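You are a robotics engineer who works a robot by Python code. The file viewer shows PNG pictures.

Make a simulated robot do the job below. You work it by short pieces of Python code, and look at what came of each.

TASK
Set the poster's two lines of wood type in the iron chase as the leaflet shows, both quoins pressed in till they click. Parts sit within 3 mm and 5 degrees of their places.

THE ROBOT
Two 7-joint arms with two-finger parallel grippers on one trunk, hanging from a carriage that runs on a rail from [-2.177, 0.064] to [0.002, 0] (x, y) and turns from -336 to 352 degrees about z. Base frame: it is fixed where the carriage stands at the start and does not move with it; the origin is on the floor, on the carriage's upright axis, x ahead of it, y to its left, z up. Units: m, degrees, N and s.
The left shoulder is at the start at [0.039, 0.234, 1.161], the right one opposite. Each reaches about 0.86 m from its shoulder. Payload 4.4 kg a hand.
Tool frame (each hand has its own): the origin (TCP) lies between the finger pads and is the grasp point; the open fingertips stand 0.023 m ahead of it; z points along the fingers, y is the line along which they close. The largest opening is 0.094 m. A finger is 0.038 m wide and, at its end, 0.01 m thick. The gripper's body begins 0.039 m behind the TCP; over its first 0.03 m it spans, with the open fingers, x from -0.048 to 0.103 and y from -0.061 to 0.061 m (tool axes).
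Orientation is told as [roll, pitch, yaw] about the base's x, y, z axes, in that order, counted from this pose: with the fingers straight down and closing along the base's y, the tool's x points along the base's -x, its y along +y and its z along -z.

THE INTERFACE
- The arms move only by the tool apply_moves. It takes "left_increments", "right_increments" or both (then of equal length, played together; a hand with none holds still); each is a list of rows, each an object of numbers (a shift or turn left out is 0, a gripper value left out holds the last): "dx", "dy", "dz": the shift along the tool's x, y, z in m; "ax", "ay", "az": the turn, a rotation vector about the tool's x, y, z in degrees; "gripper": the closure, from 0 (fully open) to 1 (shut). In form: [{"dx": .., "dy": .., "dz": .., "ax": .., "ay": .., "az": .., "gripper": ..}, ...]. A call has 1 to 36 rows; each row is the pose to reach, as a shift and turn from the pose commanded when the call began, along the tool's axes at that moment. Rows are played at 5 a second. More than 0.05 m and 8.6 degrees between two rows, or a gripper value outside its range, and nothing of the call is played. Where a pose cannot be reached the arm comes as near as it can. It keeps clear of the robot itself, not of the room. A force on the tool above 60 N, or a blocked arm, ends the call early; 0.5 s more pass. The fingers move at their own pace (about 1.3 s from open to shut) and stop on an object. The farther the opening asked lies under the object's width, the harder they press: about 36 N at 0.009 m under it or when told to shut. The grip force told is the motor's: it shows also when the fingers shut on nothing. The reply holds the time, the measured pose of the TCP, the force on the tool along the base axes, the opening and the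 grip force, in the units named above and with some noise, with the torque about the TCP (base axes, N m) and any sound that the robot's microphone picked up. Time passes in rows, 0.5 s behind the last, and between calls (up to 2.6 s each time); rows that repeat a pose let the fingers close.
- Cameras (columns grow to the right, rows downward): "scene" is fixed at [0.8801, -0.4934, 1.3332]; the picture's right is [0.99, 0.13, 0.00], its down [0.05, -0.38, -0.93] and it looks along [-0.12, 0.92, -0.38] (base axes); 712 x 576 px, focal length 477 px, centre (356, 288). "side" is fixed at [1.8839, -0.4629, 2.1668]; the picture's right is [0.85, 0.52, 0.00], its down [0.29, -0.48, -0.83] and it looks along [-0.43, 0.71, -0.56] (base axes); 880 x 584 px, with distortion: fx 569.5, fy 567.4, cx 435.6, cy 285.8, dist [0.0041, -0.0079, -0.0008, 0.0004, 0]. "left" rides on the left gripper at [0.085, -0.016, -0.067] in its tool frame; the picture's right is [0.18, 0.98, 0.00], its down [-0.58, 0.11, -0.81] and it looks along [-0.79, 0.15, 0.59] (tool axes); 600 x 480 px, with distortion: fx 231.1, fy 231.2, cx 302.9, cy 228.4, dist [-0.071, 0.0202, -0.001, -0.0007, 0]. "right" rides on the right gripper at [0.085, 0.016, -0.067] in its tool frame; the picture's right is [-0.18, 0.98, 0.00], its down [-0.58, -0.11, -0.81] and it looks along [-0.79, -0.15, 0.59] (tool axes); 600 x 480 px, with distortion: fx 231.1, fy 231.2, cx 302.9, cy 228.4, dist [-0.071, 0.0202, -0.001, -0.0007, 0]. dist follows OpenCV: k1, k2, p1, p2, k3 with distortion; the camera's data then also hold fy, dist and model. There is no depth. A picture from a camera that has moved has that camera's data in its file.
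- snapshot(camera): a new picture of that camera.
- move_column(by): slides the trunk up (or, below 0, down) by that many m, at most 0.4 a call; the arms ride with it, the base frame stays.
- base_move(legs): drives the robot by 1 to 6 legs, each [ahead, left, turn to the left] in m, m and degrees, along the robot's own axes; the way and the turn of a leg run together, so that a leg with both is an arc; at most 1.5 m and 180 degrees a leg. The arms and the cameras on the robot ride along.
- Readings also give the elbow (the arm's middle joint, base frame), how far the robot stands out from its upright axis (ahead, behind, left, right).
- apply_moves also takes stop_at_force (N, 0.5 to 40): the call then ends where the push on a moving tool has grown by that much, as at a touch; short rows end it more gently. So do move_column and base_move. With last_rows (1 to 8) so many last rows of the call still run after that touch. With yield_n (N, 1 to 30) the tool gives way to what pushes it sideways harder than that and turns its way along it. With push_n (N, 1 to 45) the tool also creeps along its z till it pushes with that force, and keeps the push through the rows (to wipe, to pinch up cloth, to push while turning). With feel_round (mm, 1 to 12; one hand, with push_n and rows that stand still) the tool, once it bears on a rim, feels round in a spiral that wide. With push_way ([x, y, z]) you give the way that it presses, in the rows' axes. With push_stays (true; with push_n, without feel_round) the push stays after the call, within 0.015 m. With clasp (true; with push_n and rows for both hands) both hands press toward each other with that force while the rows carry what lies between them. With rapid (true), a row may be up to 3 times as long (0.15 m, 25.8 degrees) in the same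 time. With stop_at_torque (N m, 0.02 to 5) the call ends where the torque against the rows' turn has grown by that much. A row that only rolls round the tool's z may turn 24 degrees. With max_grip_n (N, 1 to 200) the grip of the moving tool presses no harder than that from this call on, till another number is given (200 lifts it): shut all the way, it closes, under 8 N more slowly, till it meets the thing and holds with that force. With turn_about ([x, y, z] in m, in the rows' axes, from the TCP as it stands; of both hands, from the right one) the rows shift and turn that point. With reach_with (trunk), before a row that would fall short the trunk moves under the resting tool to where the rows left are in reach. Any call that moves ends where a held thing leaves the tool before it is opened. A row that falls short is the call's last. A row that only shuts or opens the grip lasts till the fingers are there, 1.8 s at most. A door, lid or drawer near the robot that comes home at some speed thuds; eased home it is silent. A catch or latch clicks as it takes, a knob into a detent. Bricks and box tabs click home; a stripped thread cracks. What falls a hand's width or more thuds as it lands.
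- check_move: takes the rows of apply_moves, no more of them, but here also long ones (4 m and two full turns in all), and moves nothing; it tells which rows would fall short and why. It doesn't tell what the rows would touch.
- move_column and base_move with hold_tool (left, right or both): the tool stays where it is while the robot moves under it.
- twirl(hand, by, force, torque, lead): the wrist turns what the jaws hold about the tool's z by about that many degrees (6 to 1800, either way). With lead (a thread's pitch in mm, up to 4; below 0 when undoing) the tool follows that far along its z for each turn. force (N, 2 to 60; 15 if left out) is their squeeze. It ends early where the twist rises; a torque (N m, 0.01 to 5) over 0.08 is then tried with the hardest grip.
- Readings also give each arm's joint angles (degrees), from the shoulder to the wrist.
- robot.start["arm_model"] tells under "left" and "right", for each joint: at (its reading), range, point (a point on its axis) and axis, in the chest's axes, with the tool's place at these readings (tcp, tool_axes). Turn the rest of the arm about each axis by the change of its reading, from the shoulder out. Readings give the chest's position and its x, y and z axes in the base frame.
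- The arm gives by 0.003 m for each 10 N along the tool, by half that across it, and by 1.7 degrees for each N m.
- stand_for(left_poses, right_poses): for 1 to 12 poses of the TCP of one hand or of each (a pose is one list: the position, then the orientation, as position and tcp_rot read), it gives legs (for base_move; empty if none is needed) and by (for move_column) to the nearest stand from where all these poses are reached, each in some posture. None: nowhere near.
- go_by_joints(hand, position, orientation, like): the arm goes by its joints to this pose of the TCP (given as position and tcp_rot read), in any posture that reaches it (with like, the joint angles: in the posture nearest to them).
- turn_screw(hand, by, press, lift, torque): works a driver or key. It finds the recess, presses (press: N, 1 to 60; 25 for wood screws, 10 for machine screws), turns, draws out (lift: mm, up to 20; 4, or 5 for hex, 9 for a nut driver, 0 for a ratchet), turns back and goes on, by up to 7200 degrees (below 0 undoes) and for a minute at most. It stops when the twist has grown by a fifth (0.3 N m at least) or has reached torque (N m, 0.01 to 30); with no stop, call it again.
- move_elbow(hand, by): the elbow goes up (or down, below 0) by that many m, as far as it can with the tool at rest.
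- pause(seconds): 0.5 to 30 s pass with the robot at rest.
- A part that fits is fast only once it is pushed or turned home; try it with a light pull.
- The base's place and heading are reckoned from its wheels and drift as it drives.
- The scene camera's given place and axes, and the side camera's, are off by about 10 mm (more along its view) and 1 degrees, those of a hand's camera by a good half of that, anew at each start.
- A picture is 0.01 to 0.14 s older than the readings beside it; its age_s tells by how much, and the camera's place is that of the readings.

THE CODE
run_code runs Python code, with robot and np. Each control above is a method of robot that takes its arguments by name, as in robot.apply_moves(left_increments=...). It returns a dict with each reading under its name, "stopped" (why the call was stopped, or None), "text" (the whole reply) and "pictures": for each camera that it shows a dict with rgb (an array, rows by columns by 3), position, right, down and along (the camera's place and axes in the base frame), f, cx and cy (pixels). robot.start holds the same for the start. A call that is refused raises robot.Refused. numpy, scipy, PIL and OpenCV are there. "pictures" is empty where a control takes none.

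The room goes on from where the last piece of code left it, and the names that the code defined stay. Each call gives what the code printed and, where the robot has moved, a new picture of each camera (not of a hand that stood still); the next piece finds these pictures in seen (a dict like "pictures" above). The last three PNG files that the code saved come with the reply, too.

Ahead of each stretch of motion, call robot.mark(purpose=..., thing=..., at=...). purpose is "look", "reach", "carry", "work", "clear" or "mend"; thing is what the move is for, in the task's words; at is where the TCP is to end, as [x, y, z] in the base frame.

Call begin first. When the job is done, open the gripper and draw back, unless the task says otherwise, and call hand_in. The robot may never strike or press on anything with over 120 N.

Request:
begin()

```text
The code runs in /workdir/runs/start0.
t: 0.0
left_position: [0.3184, 0.4067, 1.068]
left_tcp_rot: [0.1, 0.1, 0.1]
left_contact_force: [-0.3, 0.4, -0.1]
left_wrist_torque: [0.01, 0.0, 0.01]
left_gripper_width: 0.0941
left_finger_force: 0.2
left_joint angles: [15.9, 79.6, 3.8, 133.8, 96.7, -111.3, 46.2]
left_elbow: [0.0901, 0.6028, 1.1075]
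right_position: [0.4415, 0.077, 1.0689]
right_tcp_rot: [-0.1, 0.0, 0.0]
right_contact_force: [-1.5, 0.0, -0.7]
right_wrist_torque: [0.02, 0.01, -0.02]
right_gripper_width: 0.0939
right_finger_force: 0.1
right_joint angles: [78.3, 2.2, -65.2, 96.5, 80.0, -115.1, 89.6]
right_elbow: [0.408, -0.2196, 1.099]
trunk travel left (down, up): [-0.298, 0.472]
robot x, y, heading: [-0.0007, -0.0009, -0.2]
stands out: [0.5, 0.094, 0.681, 0.304]
chest position: [-0.0009, 0.0001, 1.1614]
chest axes: [[1.0, 0.0, 0.0], [0.0, 1.0, 0.0], [0.0, 0.0, 1.0]]
at 0 s; pictures: scene, right, left, side
```

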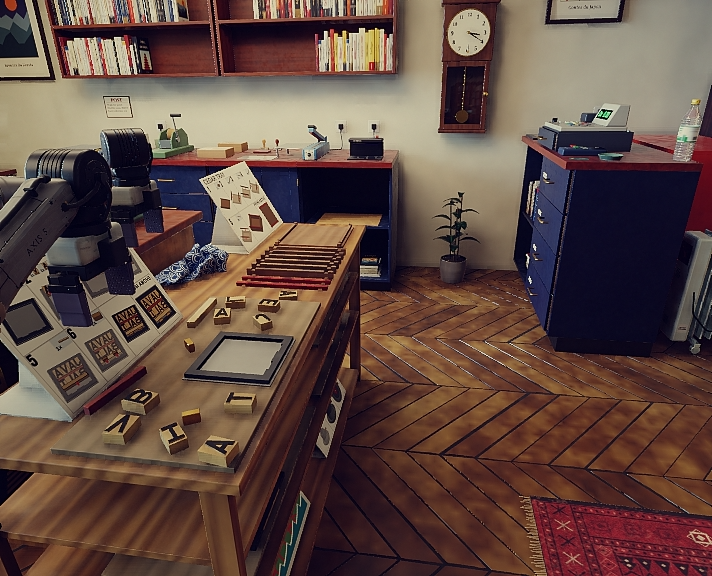

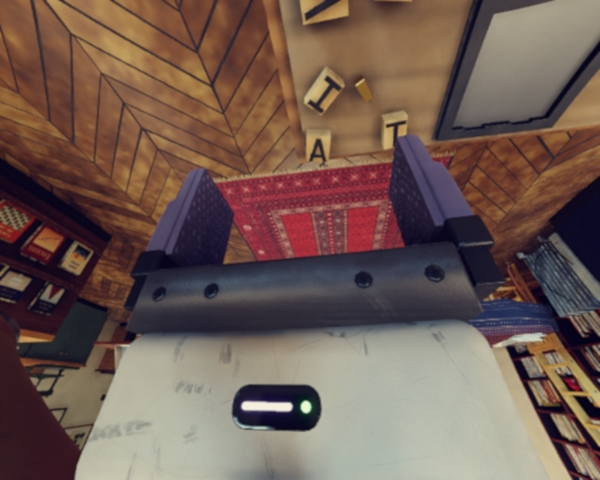

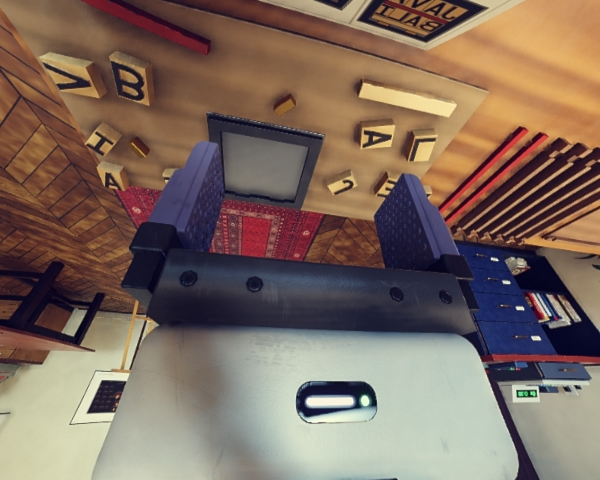

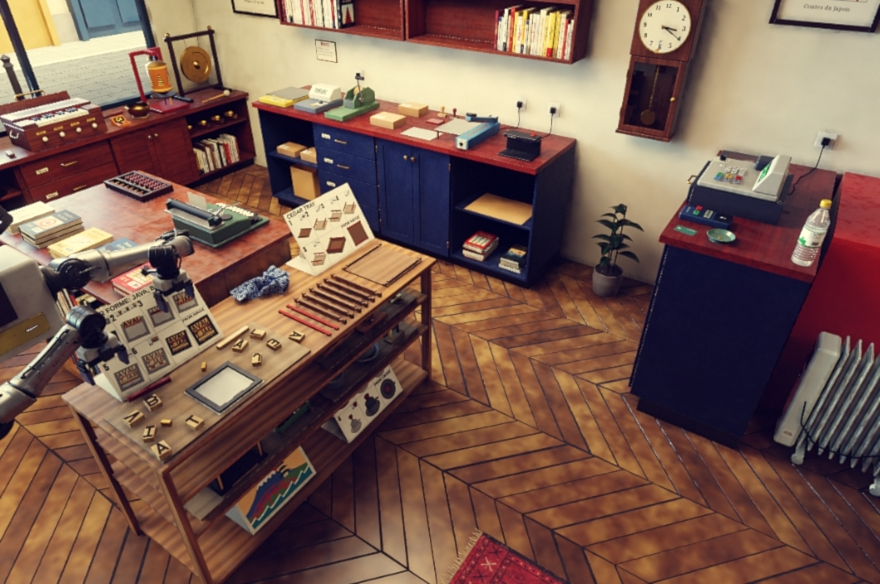

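```python
from PIL import Image
import cv2, json
P=robot.start['pictures']
print(robot.start.keys())
for k,v in P.items():
    print(k,{a:(b if a!='rgb' else b.shape) for a,b in v.items()})
def crop(p,box,s,name):
    im=Image.fromarray(p['rgb'] if isinstance(p,dict) else p).crop(box)
    im=im.resize((int(im.width*s),int(im.height*s)),Image.LANCZOS); im.save(name); return im
crop(P['scene'],(0,230,200,430),5,'a.png')
crop(P['side'],(80,260,240,410),6,'b.png')
crop(P['scene'],(60,270,340,480),4,'c.png')
print(robot.start['arm_model'])
```

```text
dict_keys(['stopped', 'text', 't', 'left_position', 'left_tcp_rot', 'left_contact_force', 'left_wrist_torque', 'left_gripper_width', 'left_finger_force', 'left_joint angles', 'left_elbow', 'right_position', 'right_tcp_rot', 'right_contact_force', 'right_wrist_torque', 'right_gripper_width', 'right_finger_force', 'right_joint angles', 'right_elbow', 'trunk travel left (down, up)', 'robot x, y, heading', 'stands out', 'chest position', 'chest axes', 'pictures', 'arm_model'])
scene {'position': array([ 0.8801, -0.4934,  1.3332]), 'right': array([0.9918, 0.1282, 0.    ]), 'down': array([ 0.0485, -0.3753, -0.9256]), 'along': array([-0.1187,  0.918 , -0.3785]), 'f': 476.6, 'cx': 356.0, 'cy': 288.0, 'age_s': 0.021, 'rgb': (576, 712, 3)}
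right {'position': array([0.3581, 0.0923, 1.1359]), 'right': array([1.831e-01, 9.831e-01, 6.000e-04]), 'down': array([ 0.5814, -0.1089,  0.8063]), 'along': array([ 0.7928, -0.1472, -0.5915]), 'f': 231.1, 'cx': 302.9, 'cy': 228.4, 'fy': 231.2, 'dist': array([-0.071 ,  0.0202, -0.001 , -0.0007,  0.    ]), 'model': 'radial', 'age_s': 0.041, 'rgb': (480, 600, 3)}
left {'position': array([0.2338, 0.391 , 1.1329]), 'right': array([-0.1844,  0.9829, -0.001 ]), 'down': array([0.5808, 0.1098, 0.8066]), 'along': array([ 0.7928,  0.1481, -0.5911]), 'f': 231.1, 'cx': 302.9, 'cy': 228.4, 'fy': 231.2, 'dist': array([-0.071 ,  0.0202, -0.001 , -0.0007,  0.    ]), 'model': 'radial', 'age_s': 0.019, 'rgb': (480, 600, 3)}
side {'position': array([ 1.8839, -0.4629,  2.1668]), 'right': array([0.8545, 0.5194, 0.    ]), 'down': array([ 0.2915, -0.4796, -0.8277]), 'along': array([-0.4299,  0.7073, -0.5612]), 'f': 569.5, 'cx': 435.6, 'cy': 285.8, 'fy': 567.4, 'dist': array([ 0.0041, -0.0079, -0.0008,  0.0004,  0.    ]), 'model': 'radial', 'age_s': 0.044, 'rgb': (584, 880, 3)}
{'left': {'at': [15.91, 79.63, 3.83, 133.78, 96.68, -111.28, 46.17], 'range': [[-66.0, 170.0], [-23.0, 147.0], [-147.0, 147.0], [2.0, 144.0], [-164.0, 164.0], [-115.0, 115.0], [-172.0, 172.0]], 'point': [[0.04, 0.1614, 0.0], [0.04, 0.2343, 0.0], [0.0455, 0.3449, -0.0194], [0.0879, 0.6031, -0.0543], [0.1767, 0.5556, -0.0131], [0.3196, 0.4069, 0.0672], [0.3195, 0.4069, 0.0122]], 'axis': [[0.0, -1.0, 0.0], [0.9617, 0.0, 0.2741], [-0.0493, -0.9837, 0.1731], [0.3332, -0.1796, -0.9256], [-0.6457, 0.6719, -0.3628], [-0.7211, -0.6928, 0.0004], [0.0004, 0.0001, 1.0]], 'slides': [False, False, False, False, False, False, False], 'tcp': [0.3195, 0.4068, -0.0948], 'tool_axes': [[-1.0, -0.0003, 0.0004], [-0.0003, 1.0, -0.0001], [-0.0004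, -0.0001, -1.0]]}, 'right': {'at': [78.25, 2.15, -65.19, 96.51, 80.03, -115.12, 89.55], 'range': [[-66.0, 170.0], [-23.0, 147.0], [-147.0, 147.0], [2.0, 144.0], [-164.0, 164.0], [-115.0, 115.0], [-172.0, 172.0]], 'point': [[0.04, -0.1614, 0.0], [0.04, -0.2344, 0.0], [0.1499, -0.2386, -0.0228], [0.4101, -0.2201, -0.0636], [0.4417, -0.1237, -0.0242], [0.4433, 0.0767, 0.0697], [0.4433, 0.0767, 0.0147]], 'axis': [[0.0, -1.0, 0.0], [-0.2036, 0.0, -0.979], [0.9784, -0.0376, -0.2035], [0.1694, -0.4193, 0.8919], [0.0072, 0.9055, 0.4243], [1.0, -0.0081, 0.0004], [0.0004, -0.0001, -1.0]], 'slides': [False, False, False, False, False, False, False], 'tcp': [0.4433, 0.0767, -0.0923], 'tool_axes': [[-1.0, 0.0003, -0.0004], [0.0003, 1.0, -0.0001], [0.0004, -0.0001, -1.0]]}}
at 0 s; pictures: a.png, b.png, c.png
```

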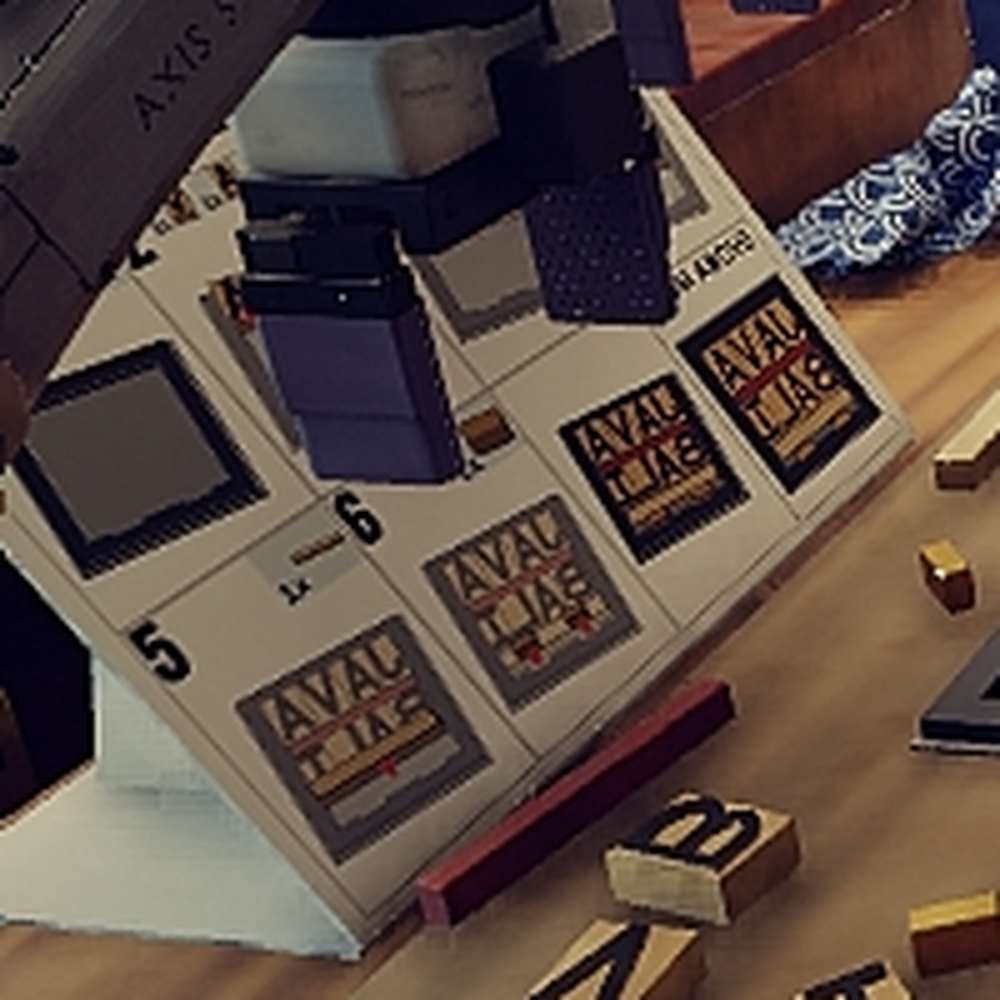

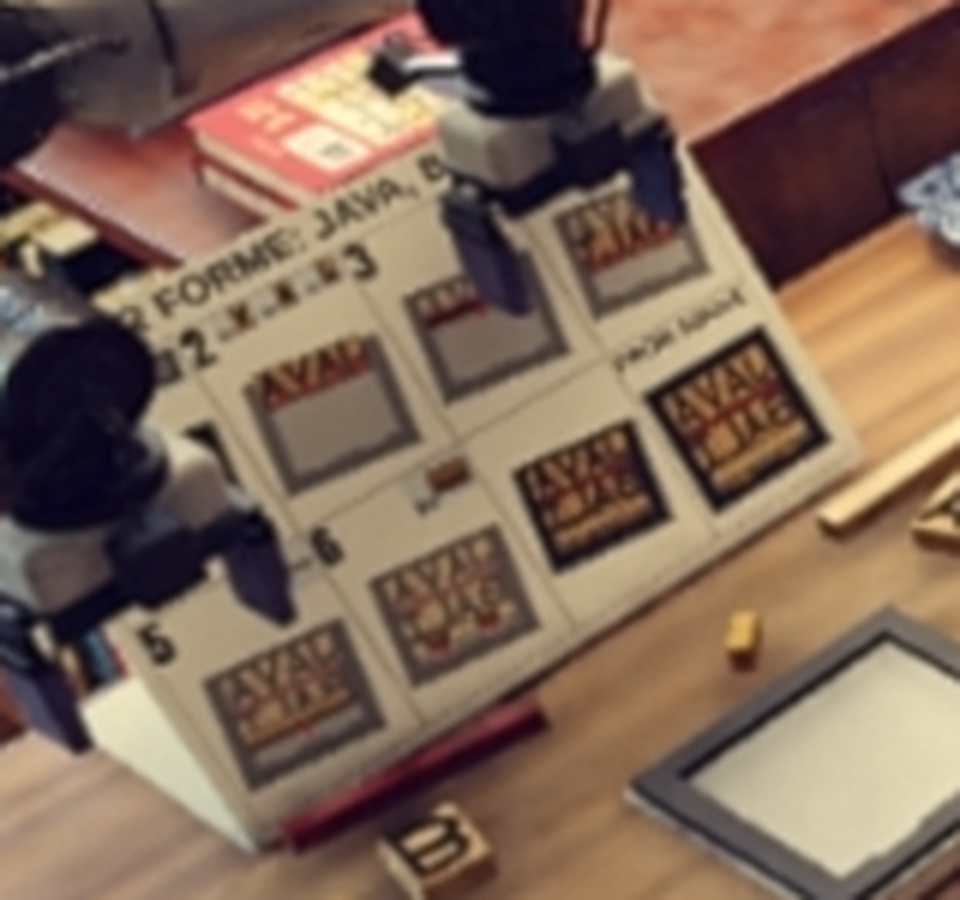

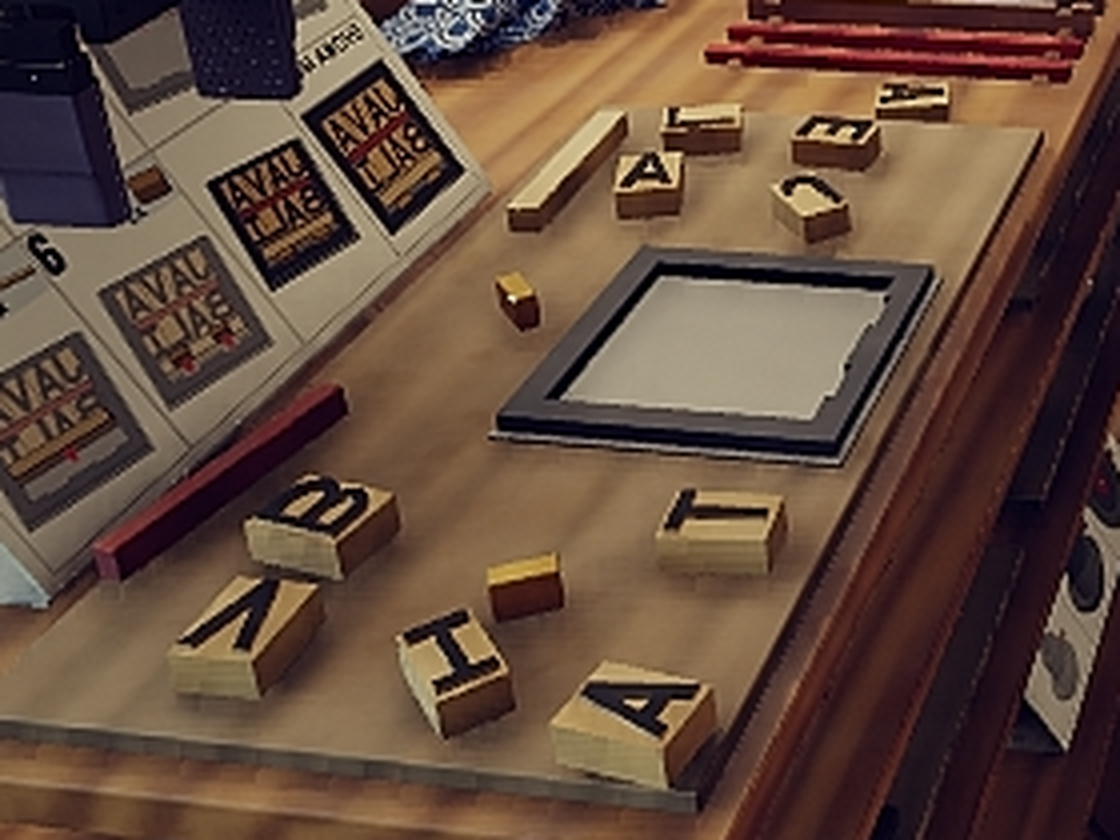

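```python
def snap(cam,n=1):
    ims=[]
    for i in range(n):
        r=robot.snapshot(camera=cam); p=r['pictures'][cam]; ims.append(p['rgb'].astype(float))
        if i==0: poss=[];rs=[];ds=[];als=[]
        poss.append(p['position']);rs.append(p['right']);ds.append(p['down']);als.append(p['along'])
    p=dict(p); p['rgb']=np.clip(np.mean(ims,0)+.5,0,255).astype(np.uint8)
    p['position']=np.mean(poss,0);p['right']=np.mean(rs,0);p['down']=np.mean(ds,0);p['along']=np.mean(als,0)
    p['std']=np.std(poss,0)
    return p
S0={c:snap(c,8) for c in ['scene','side','left','right']}
r=robot.snapshot(camera='left'); print(r['text'])
for c in S0: print(c,S0[c]['position'],S0[c]['std'])
crop(S0['left'],(0,0,600,260),2.5,'a.png')
crop(S0['right'],(250,0,600,200),4,'b.png')
crop(S0['scene'],(80,270,200,380),9,'c.png')
```

```text
taken
scene [ 0.8801 -0.4934  1.3332] [1.11022302e-16 5.55111512e-17 0.00000000e+00]
side [ 1.8839 -0.4629  2.1668] [2.22044605e-16 5.55111512e-17 0.00000000e+00]
left [0.2338 0.391  1.1329] [0. 0. 0.]
right [0.3581 0.0923 1.1359] [5.55111512e-17 0.00000000e+00 2.22044605e-16]
at 0 s; pictures: a.png, b.png, c.png
```

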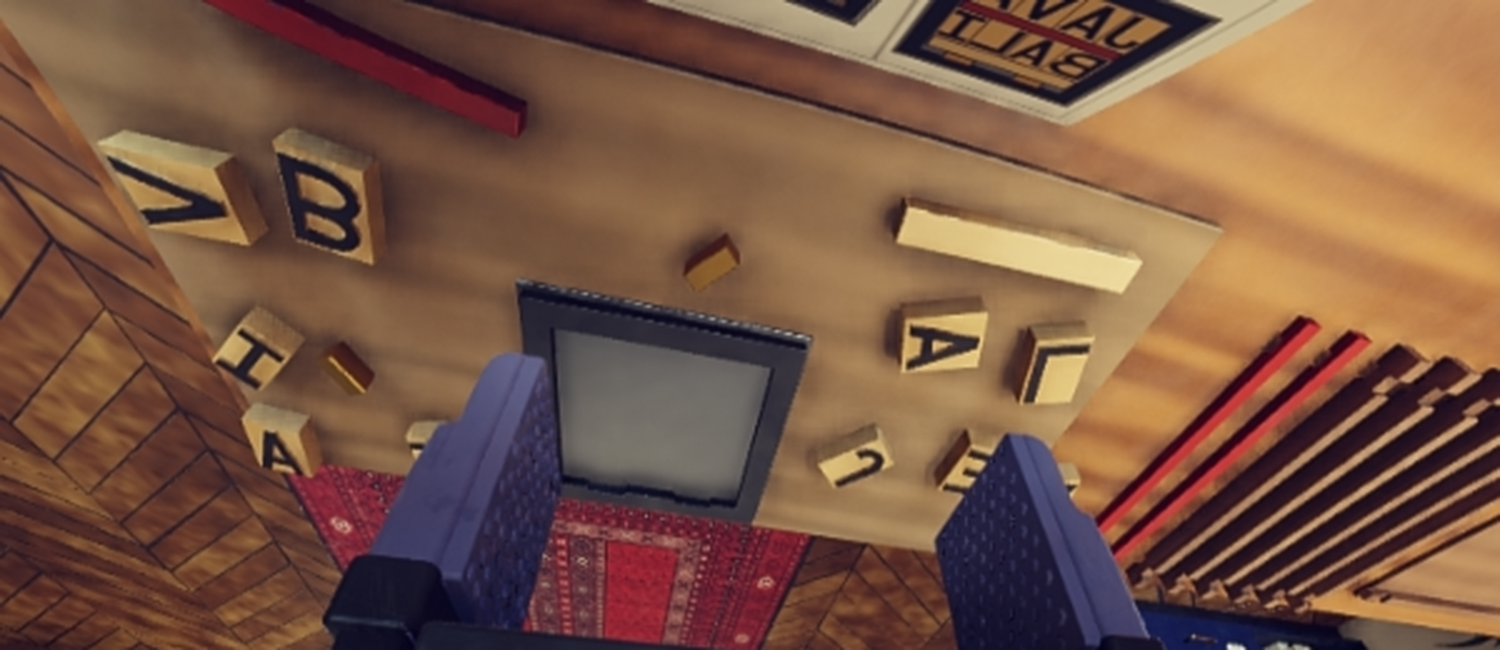

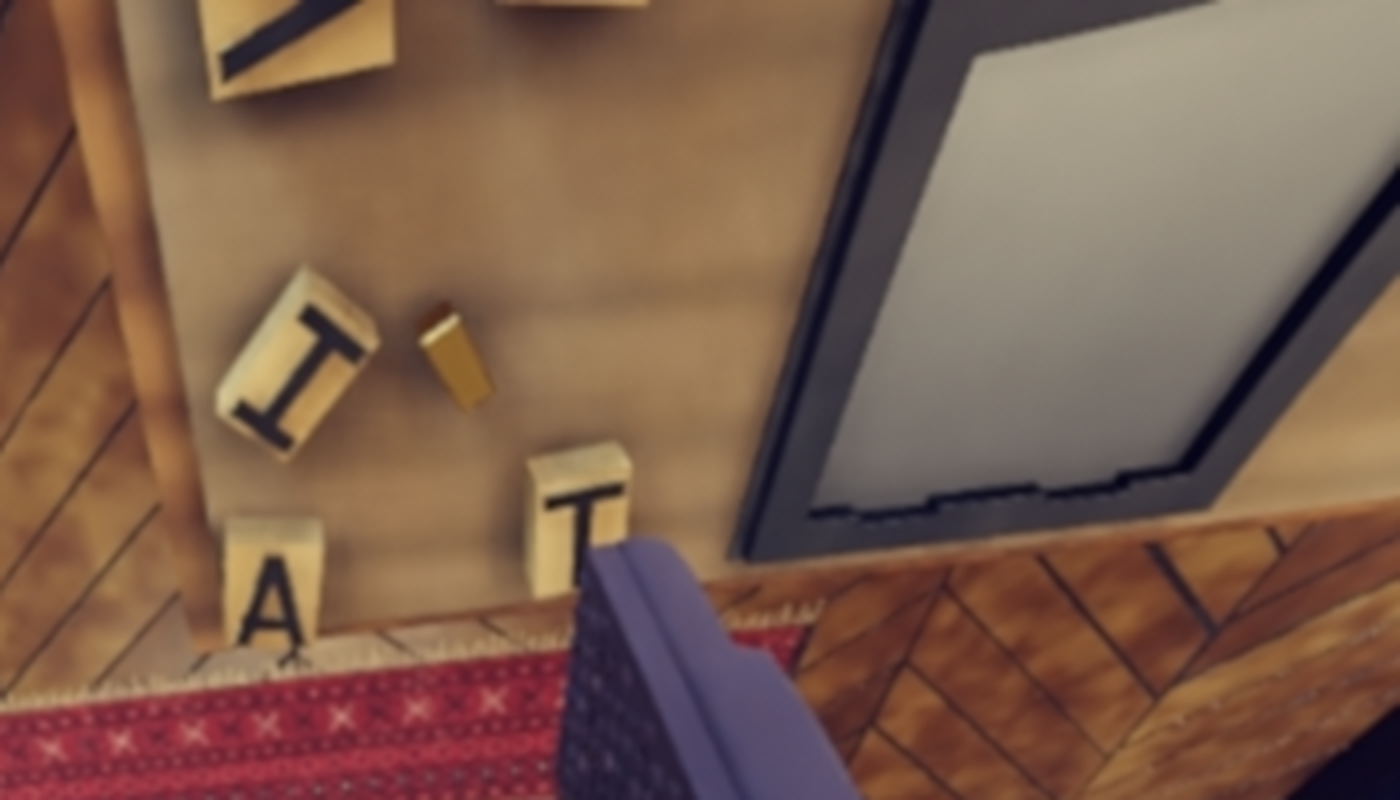

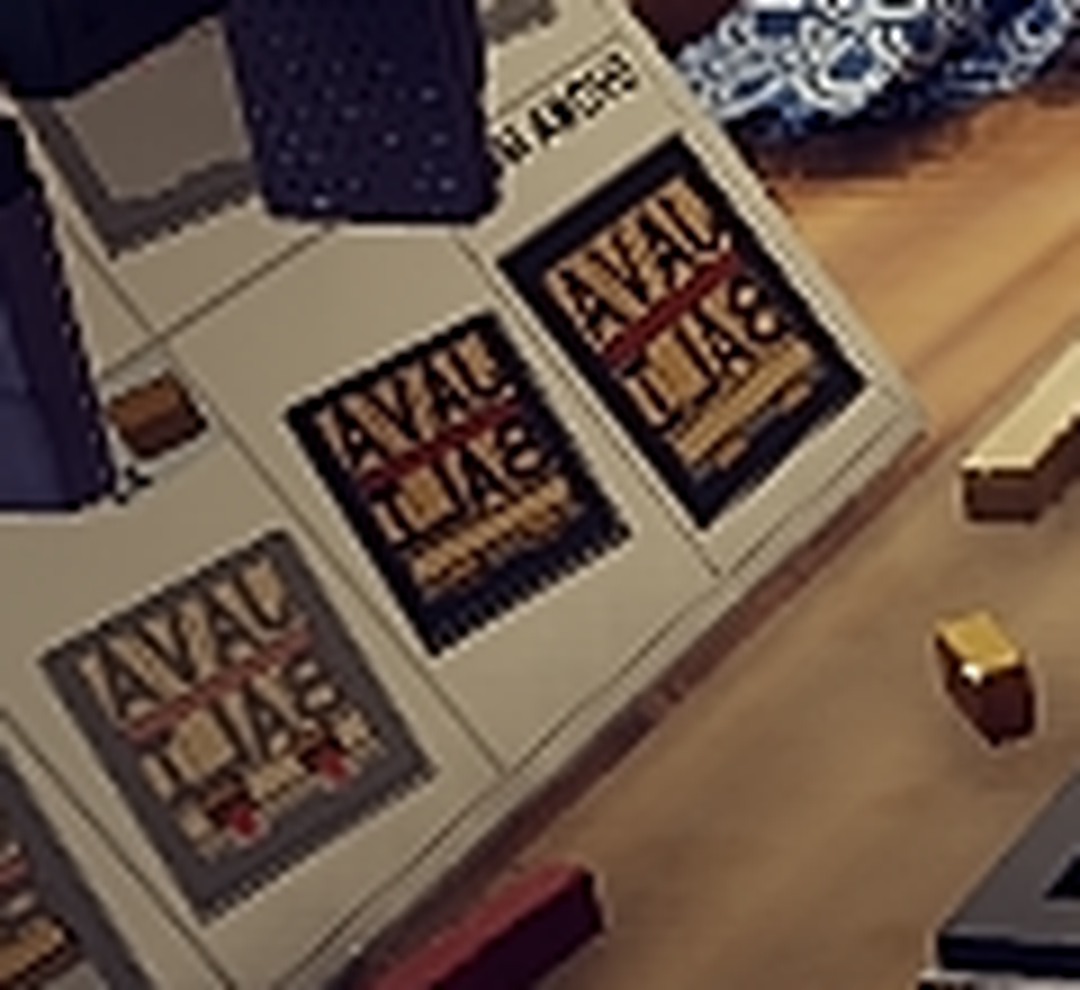

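```python
from scipy.spatial.transform import Rotation as Rot
from scipy.optimize import least_squares
from PIL import ImageDraw
def camR(p):
    R=np.array([p['right'],p['down'],p['along']],float)
    u,s,vt=np.linalg.svd(R); return u@vt
def camK(p): return np.array([[p['f'],0,p['cx']],[0,p.get('fy',p['f']),p['cy']],[0,0,1.]])
def camD(p): return np.array(p.get('dist',np.zeros(5)),float)
def proj(p,X):
    X=np.asarray(X,float); sh=X.shape[:-1]
    c=(X.reshape(-1,3)-p['position'])@camR(p).T
    x=c[:,0]/c[:,2];y=c[:,1]/c[:,2]
    k1,k2,p1,p2,k3=camD(p); r2=x*x+y*y
    f=1+k1*r2+k2*r2**2+k3*r2**3
    xd=x*f+2*p1*x*y+p2*(r2+2*x*x); yd=y*f+p1*(r2+2*y*y)+2*p2*x*y
    K=camK(p)
    uv=np.stack([K[0,0]*xd+K[0,2],K[1,1]*yd+K[1,2]],-1)
    uv[c[:,2]<=0]=-1e4
    return uv.reshape(sh+(2,))
def ray(p,uv):
    uv=np.asarray(uv,float).reshape(-1,1,2)
    n=cv2.undistortPointsIter(uv,camK(p),camD(p),None,None,(cv2.TERM_CRITERIA_COUNT|cv2.TERM_CRITERIA_EPS,100,1e-9)).reshape(-1,2)
    d=np.c_[n,np.ones(len(n))]@camR(p)
    return d/np.linalg.norm(d,axis=1,keepdims=True)
def onz(p,uv,z):
    d=ray(p,uv); t=(z-p['position'][2])/d[:,2]
    return p['position']+d*t[:,None]
def tri(obs):
    A=np.zeros((3,3));b=np.zeros(3)
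    for p,uv in obs:
        d=ray(p,uv)[0];M=np.eye(3)-np.outer(d,d);A+=M;b+=M@p['position']
    X=np.linalg.solve(A,b)
    return X,[np.round(proj(p,X)-uv,1) for p,uv in obs]
def gcrop(p,box,s,name=None,step=10,pts=None,lines=None,gamma=1.0):
    a=p['rgb'] if isinstance(p,dict) else p
    if gamma!=1: a=(255*(a/255.)**gamma).astype(np.uint8)
    im=Image.fromarray(a).crop(box); im=im.resize((int(im.width*s),int(im.height*s)),Image.BICUBIC)
    d=ImageDraw.Draw(im)
    T=lambda u,v:((u-box[0]+.5)*s,(v-box[1]+.5)*s)
    for u in range((box[0]//step+1)*step,box[2],step):
        x,_=T(u,0); d.line([(x,0),(x,8)],fill=(0,255,255)); d.text((x+2,8),str(u),fill=(0,255,255))
        for v in range((box[1]//step+1)*step,box[3],step):
            x,y=T(u,v); d.point([(x,y),(x+1,y),(x-1,y),(x,y+1),(x,y-1)],fill=(0,255,255))
    for v in range((box[1]//step+1)*step,box[3],step):
        _,y=T(0,v); d.line([(0,y),(8,y)],fill=(0,255,255)); d.text((10,y-5),str(v),fill=(0,255,255))
    if pts is not None:
        for u,v in pts:
            x,y=T(u,v); d.ellipse([x-3,y-3,x+3,y+3],outline=(0,255,0))
    if lines is not None:
        for L in lines: d.line([T(*q) for q in L],fill=(0,255,0))
    if name: im.save(name)
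    return im
gcrop(S0['scene'],(170,320,310,400),9,'a.png',gamma=.7)
gcrop(S0['left'],(190,95,340,220),8,'b.png',gamma=.7)
gcrop(S0['side'],(110,315,320,470),6,'c.png',gamma=.8)
```

```text
at 0 s; pictures: a.png, b.png, c.png
```

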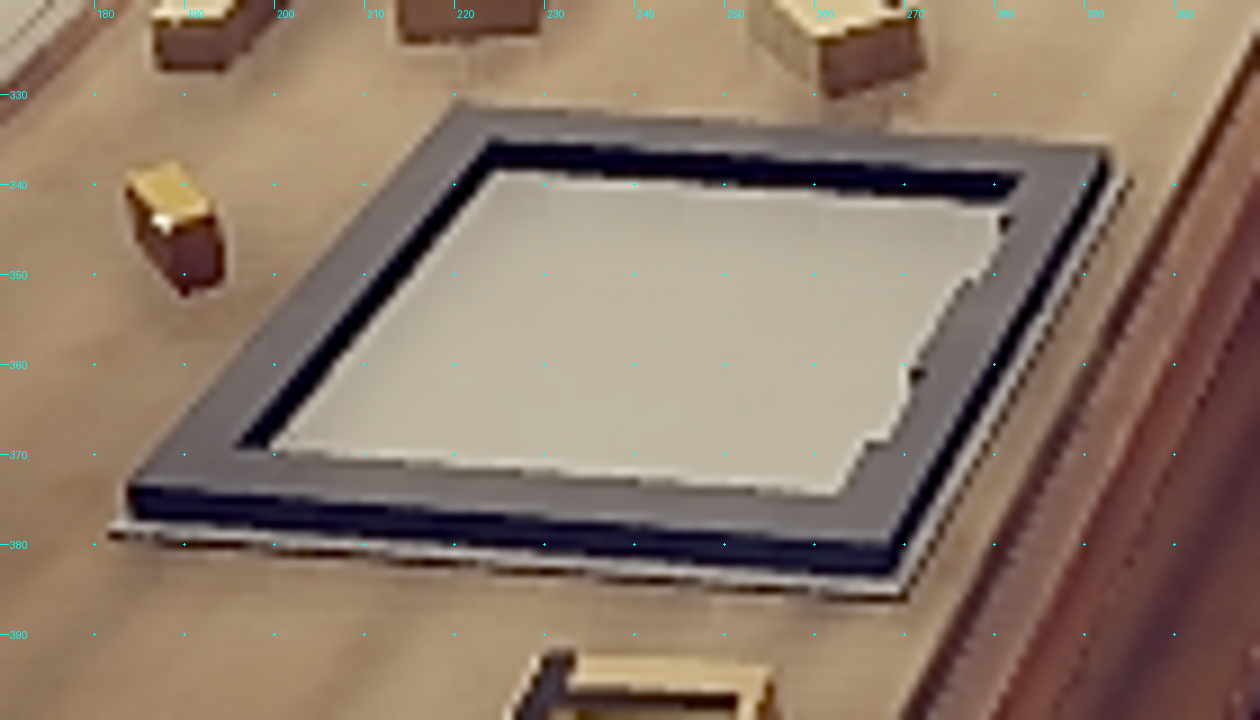

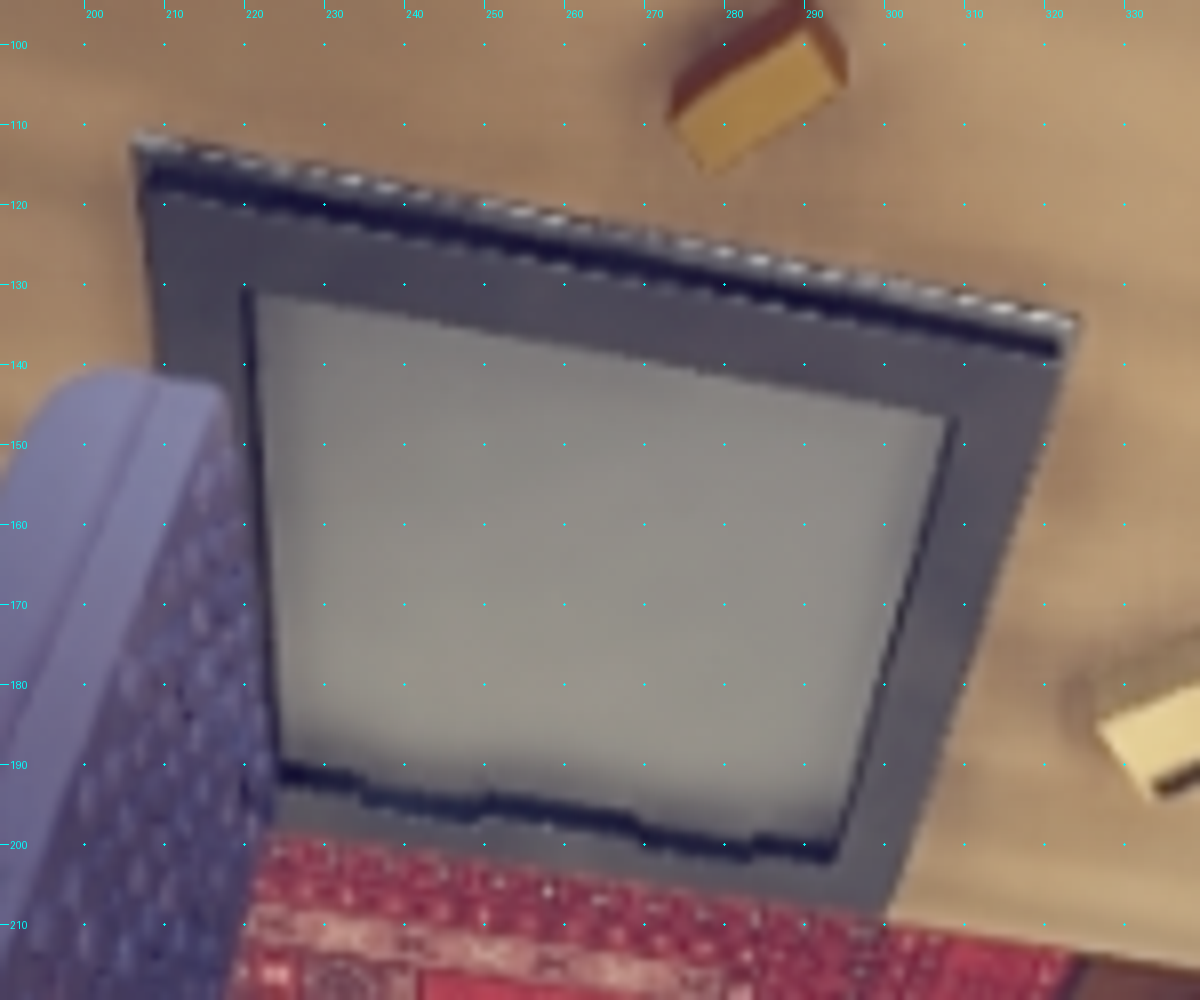

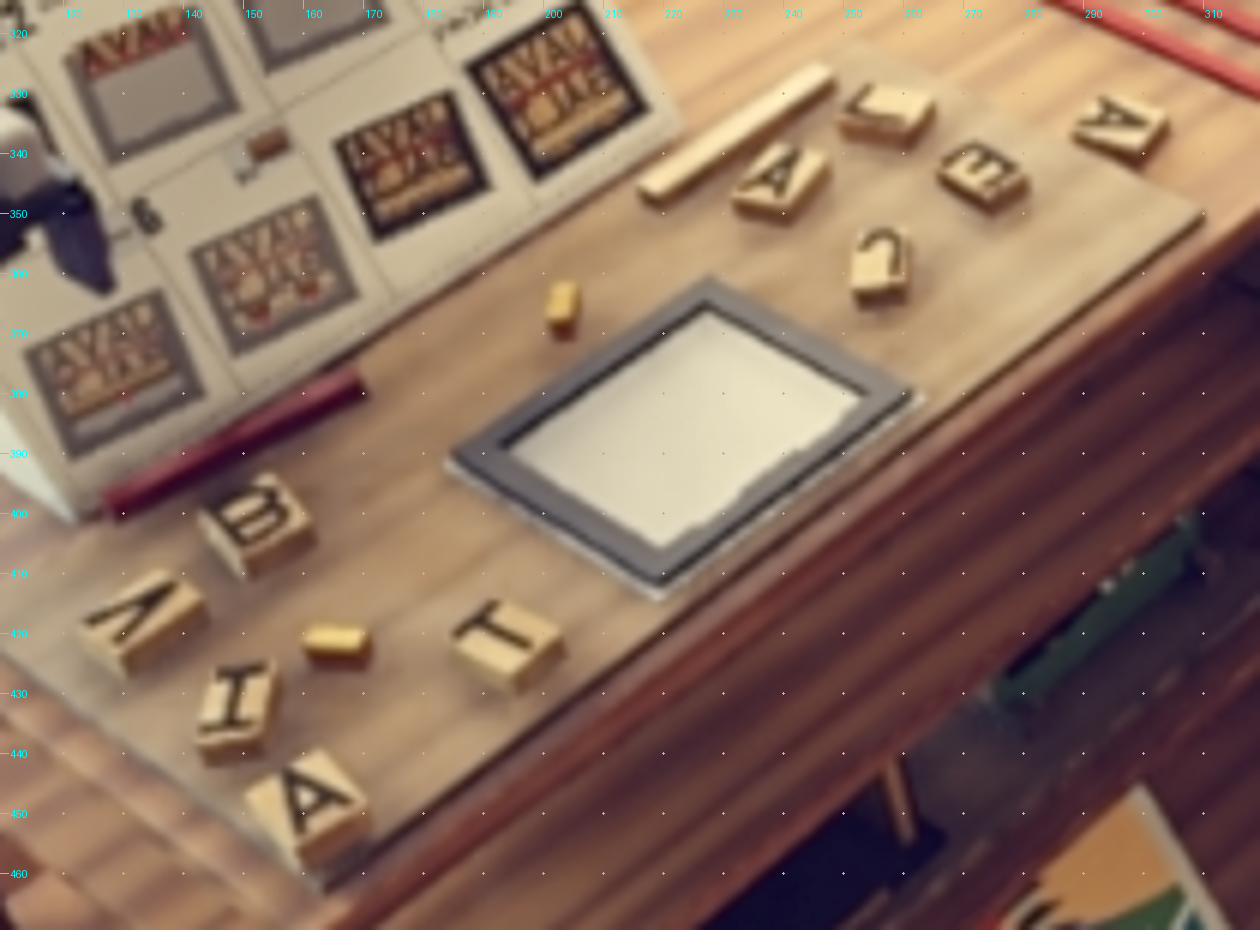

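```python
sc,sd,L0,R0=S0['scene'],S0['side'],S0['left'],S0['right']
# inner top corners: (-x,-y), (-x,+y), (+x,+y), (+x,-y)
print(tri([(sc,(195.3,369.2)),(L0,(219.7,130.3)),(sd,(191.8,388.5)),(R0,(250+974/4-.5,56/4-.5))]))
print(tri([(sc,(223.7,335.0)),(L0,(309.3,146.8)),(sd,(226.8,364.2))]))
print(tri([(sc,(283.2,338.8)),(L0,(294,202.5)),(sd,(254,379.5)),(R0,(250+1192/4-.5,472/4-.5))]))
print(tri([(sc,(263,374.5)),(L0,(223,192.5)),(sd,(219.3,406)),(R0,(250+808/4-.5,520/4-.5))]))
def ortho(p,z,x0,x1,y0,y1,res=0.0005,name=None,grid=0.02,polys=None,gamma=.8):
    xs=np.arange(x0,x1,res);ys=np.arange(y0,y1,res)
    X,Y=np.meshgrid(xs,ys,indexing='ij')
    uv=proj(p,np.stack([X,Y,np.full_like(X,z)],-1)).astype(np.float32)
    a=cv2.remap(p['rgb'],uv[...,0],uv[...,1],cv2.INTER_CUBIC)
    a=(255*(a/255.)**gamma).astype(np.uint8)
    im=Image.fromarray(a);d=ImageDraw.Draw(im)
    if grid:
        for x in np.arange(np.ceil(x0/grid)*grid,x1,grid):
            d.text((0,(x-x0)/res-5),'%.0f'%(x*1000),fill=(0,255,255))
            for y in np.arange(np.ceil(y0/grid)*grid,y1,grid):
                u,v=(y-y0)/res,(x-x0)/res
                d.point([(u,v),(u+1,v),(u-1,v),(u,v+1),(u,v-1)],fill=(0,255,255))
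        for y in np.arange(np.ceil(y0/grid)*grid,y1,grid): d.text(((y-y0)/res-8,0),'%.0f'%(y*1000),fill=(0,255,255))
    if polys is not None:
        for Q in polys:
            q=[((a[1]-y0)/res,(a[0]-x0)/res) for a in Q]; d.line(q+q[:1],fill=(0,255,0))
    if name: im.save(name)
    return im
```

```text
(array([0.44958739, 0.29876504, 0.80149172]), [array([2.4, 3.4]), array([-0.3,  0.4]), array([-2.1, -0.4]), array([ 8. , -1.6])])
(array([0.45328593, 0.44625387, 0.803968  ]), [array([2.7, 2.9]), array([2.2, 1.3]), array([-2.4, -1.3])])
(array([0.59506072, 0.44109895, 0.80159362]), [array([1.8, 4.8]), array([0.9, 1.4]), array([-2. , -0.9]), array([5.4, 0.4])])
(array([0.59164086, 0.29428512, 0.80129627]), [array([1. , 4.3]), array([0.8, 1.3]), array([-1.6, -1. ]), array([3. , 0.6])])
at 0 s; pictures: none, as the robot has not moved
```

```python
ortho(L0,0.81,0.26,0.68,0.0,0.72,name='a.png')
ortho(sc,0.81,0.26,0.68,0.0,0.72,name='b.png')
ortho(sd,0.81,0.26,0.68,0.0,0.72,name='c.png')
```

```text
at 0 s; pictures: a.png, b.png, c.png
```

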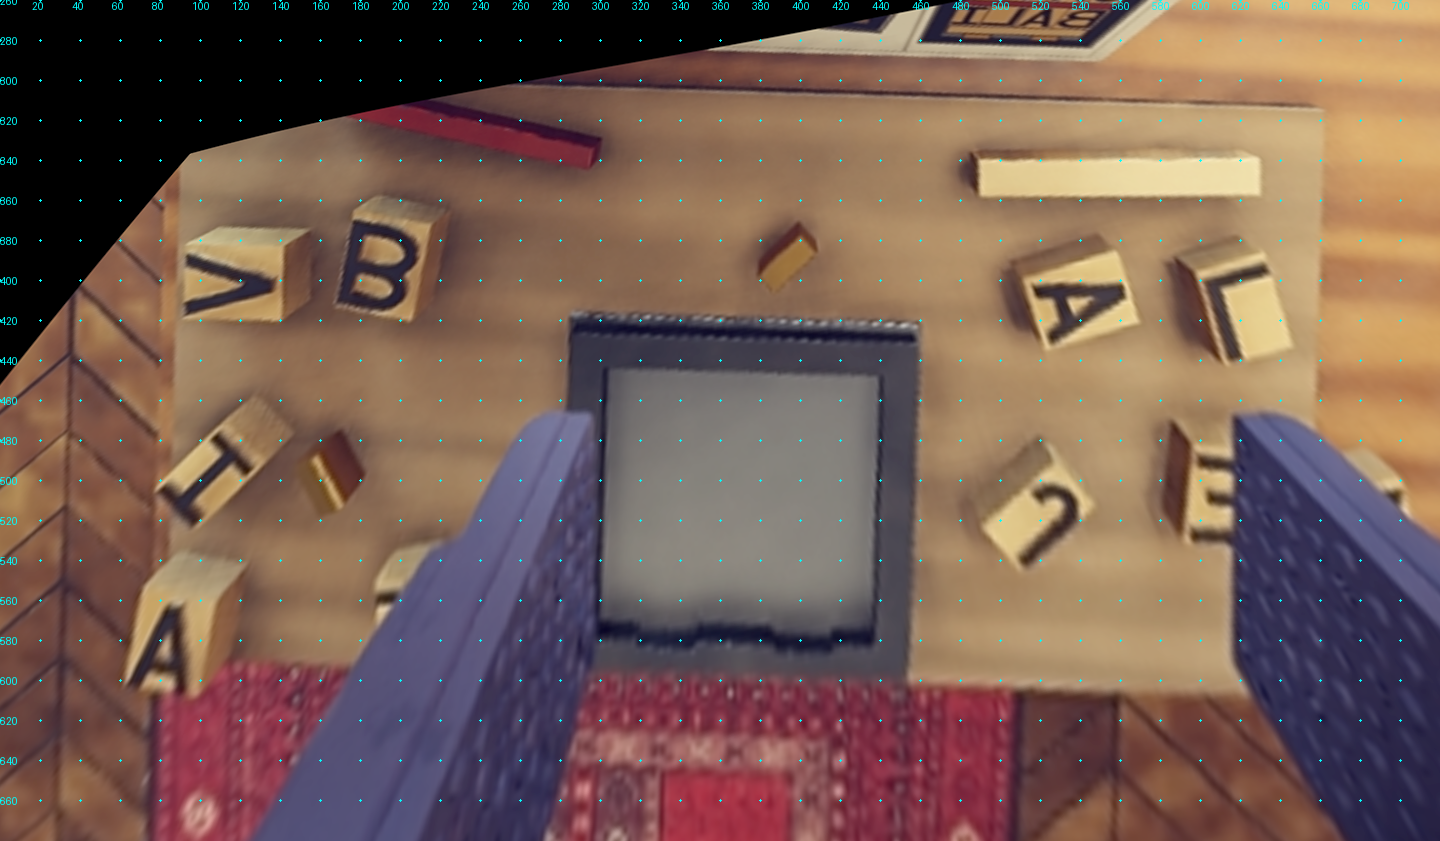

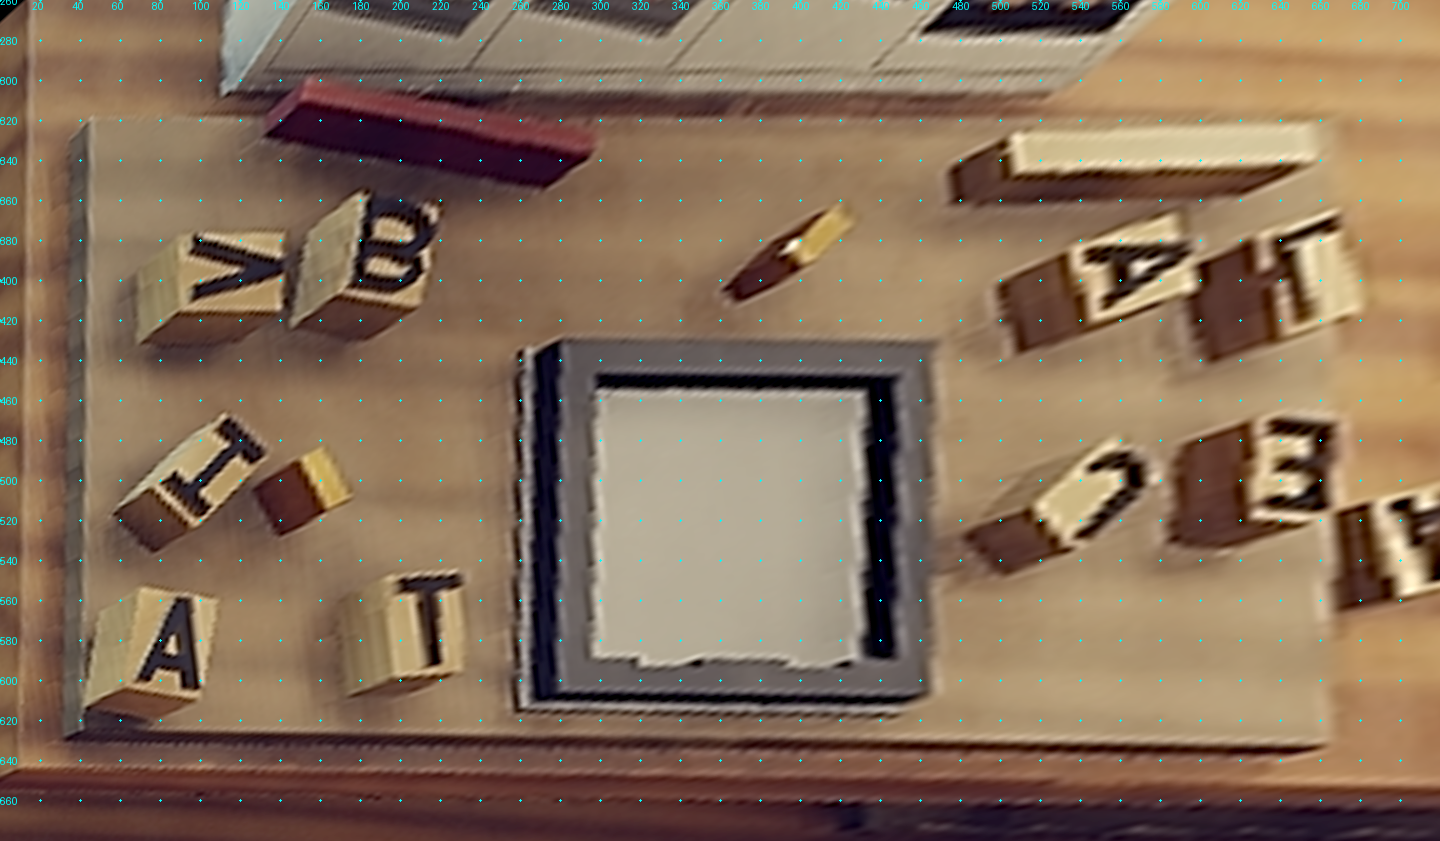

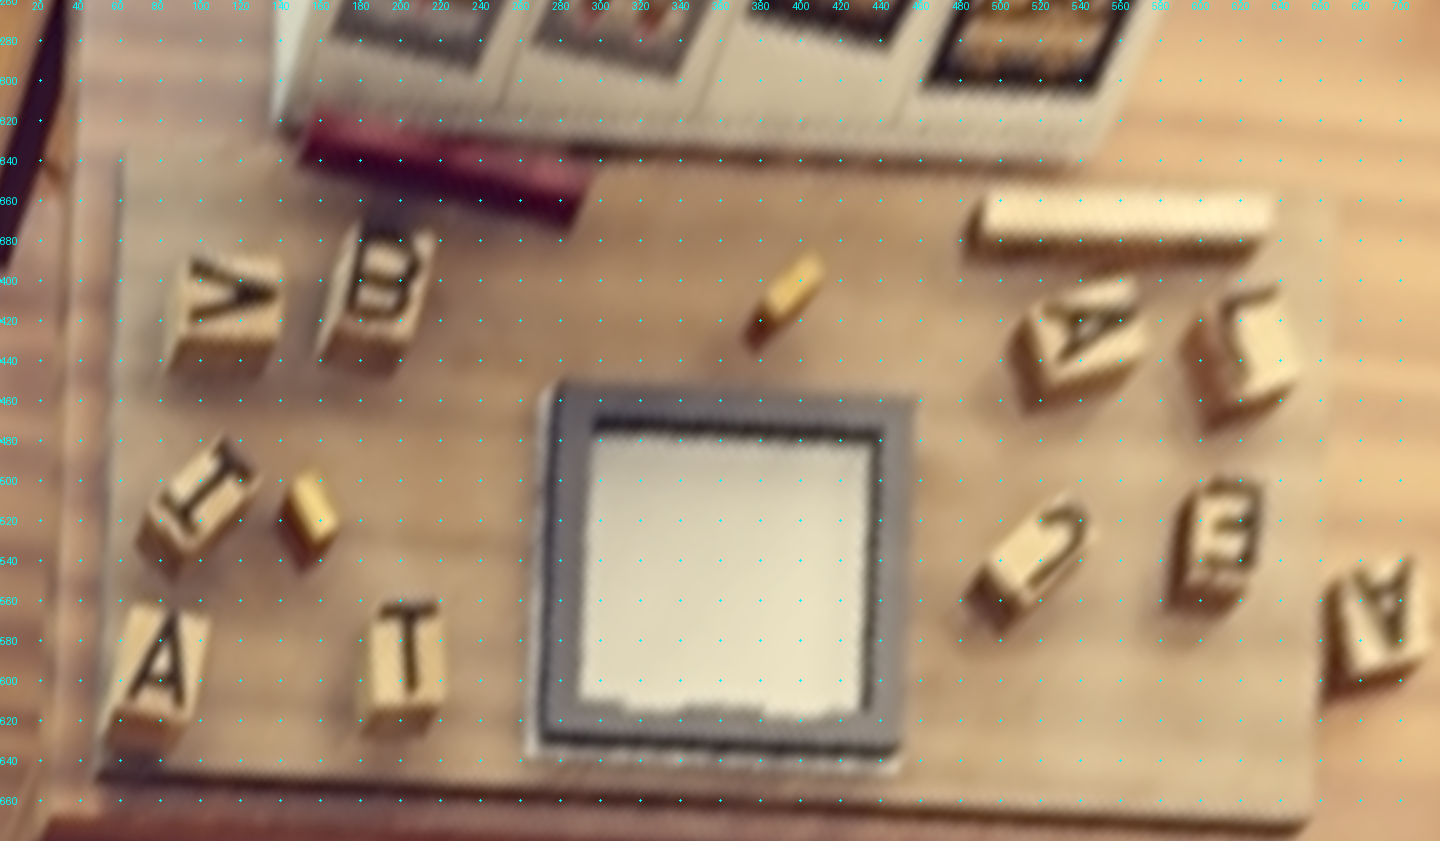

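```python
R_DOWN=np.diag([-1.,1,-1])
def rpyR(rpy): return Rot.from_euler('xyz',rpy,degrees=True).as_matrix()@R_DOWN
am=robot.start['arm_model']; chest=np.array(robot.start['chest position'])
for h,p in (('left',L0),('right',R0)):
    Rt=np.array(am[h]['tool_axes']).T; t=chest+np.array(am[h]['tcp'])
    print(h,Rt.T@(p['position']-t),(camR(p)@Rt).round(4))
    lines=[]
    for s in (-1,1):
        q=np.array([[.019,s*.047,-.02],[.019,s*.047,.023],[-.019,s*.047,.023],[-.019,s*.047,-.02]])
        lines.append(proj(p,t+q@Rt.T))
        q=np.array([[.019,s*.047,.023],[.019,s*.057,.023],[.019,s*.057,.0]])
        lines.append(proj(p,t+q@Rt.T))
    gcrop(p,(110,120,520,330),3.6,h+'.png',step=20,lines=lines,gamma=.7)
gcrop(sc,(30,190,180,340),7,'c.png',gamma=.55)
# leaflet corners
print(tri([(sc,(183,318.5)),(L0,(426.5,49.5)),(sd,(223,336.5))]))
print(tri([(sc,(72,420.5)),(sd,(121.5,401))]))
```

```text
left [ 0.08483129 -0.01588119 -0.06626449] [[ 0.1841  0.9829  0.001 ]
 [-0.5805  0.1095 -0.8068]
 [-0.7931  0.148   0.5908]]
right [ 0.08427793  0.01546803 -0.06683527] [[-1.828e-01  9.831e-01 -7.000e-04]
 [-5.817e-01 -1.087e-01 -8.061e-01]
 [-7.926e-01 -1.469e-01  5.918e-01]]
(array([0.29404087, 0.56527759, 0.78090816]), [array([3.2, 2.1]), array([ 1.4, -0.6]), array([-1.9, -1.4])])
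(array([0.26788556, 0.15660598, 0.77047569]), [array([1., 1.]), array([-0.5, -0.6])])
at 0 s; pictures: left.png, right.png, c.png
```

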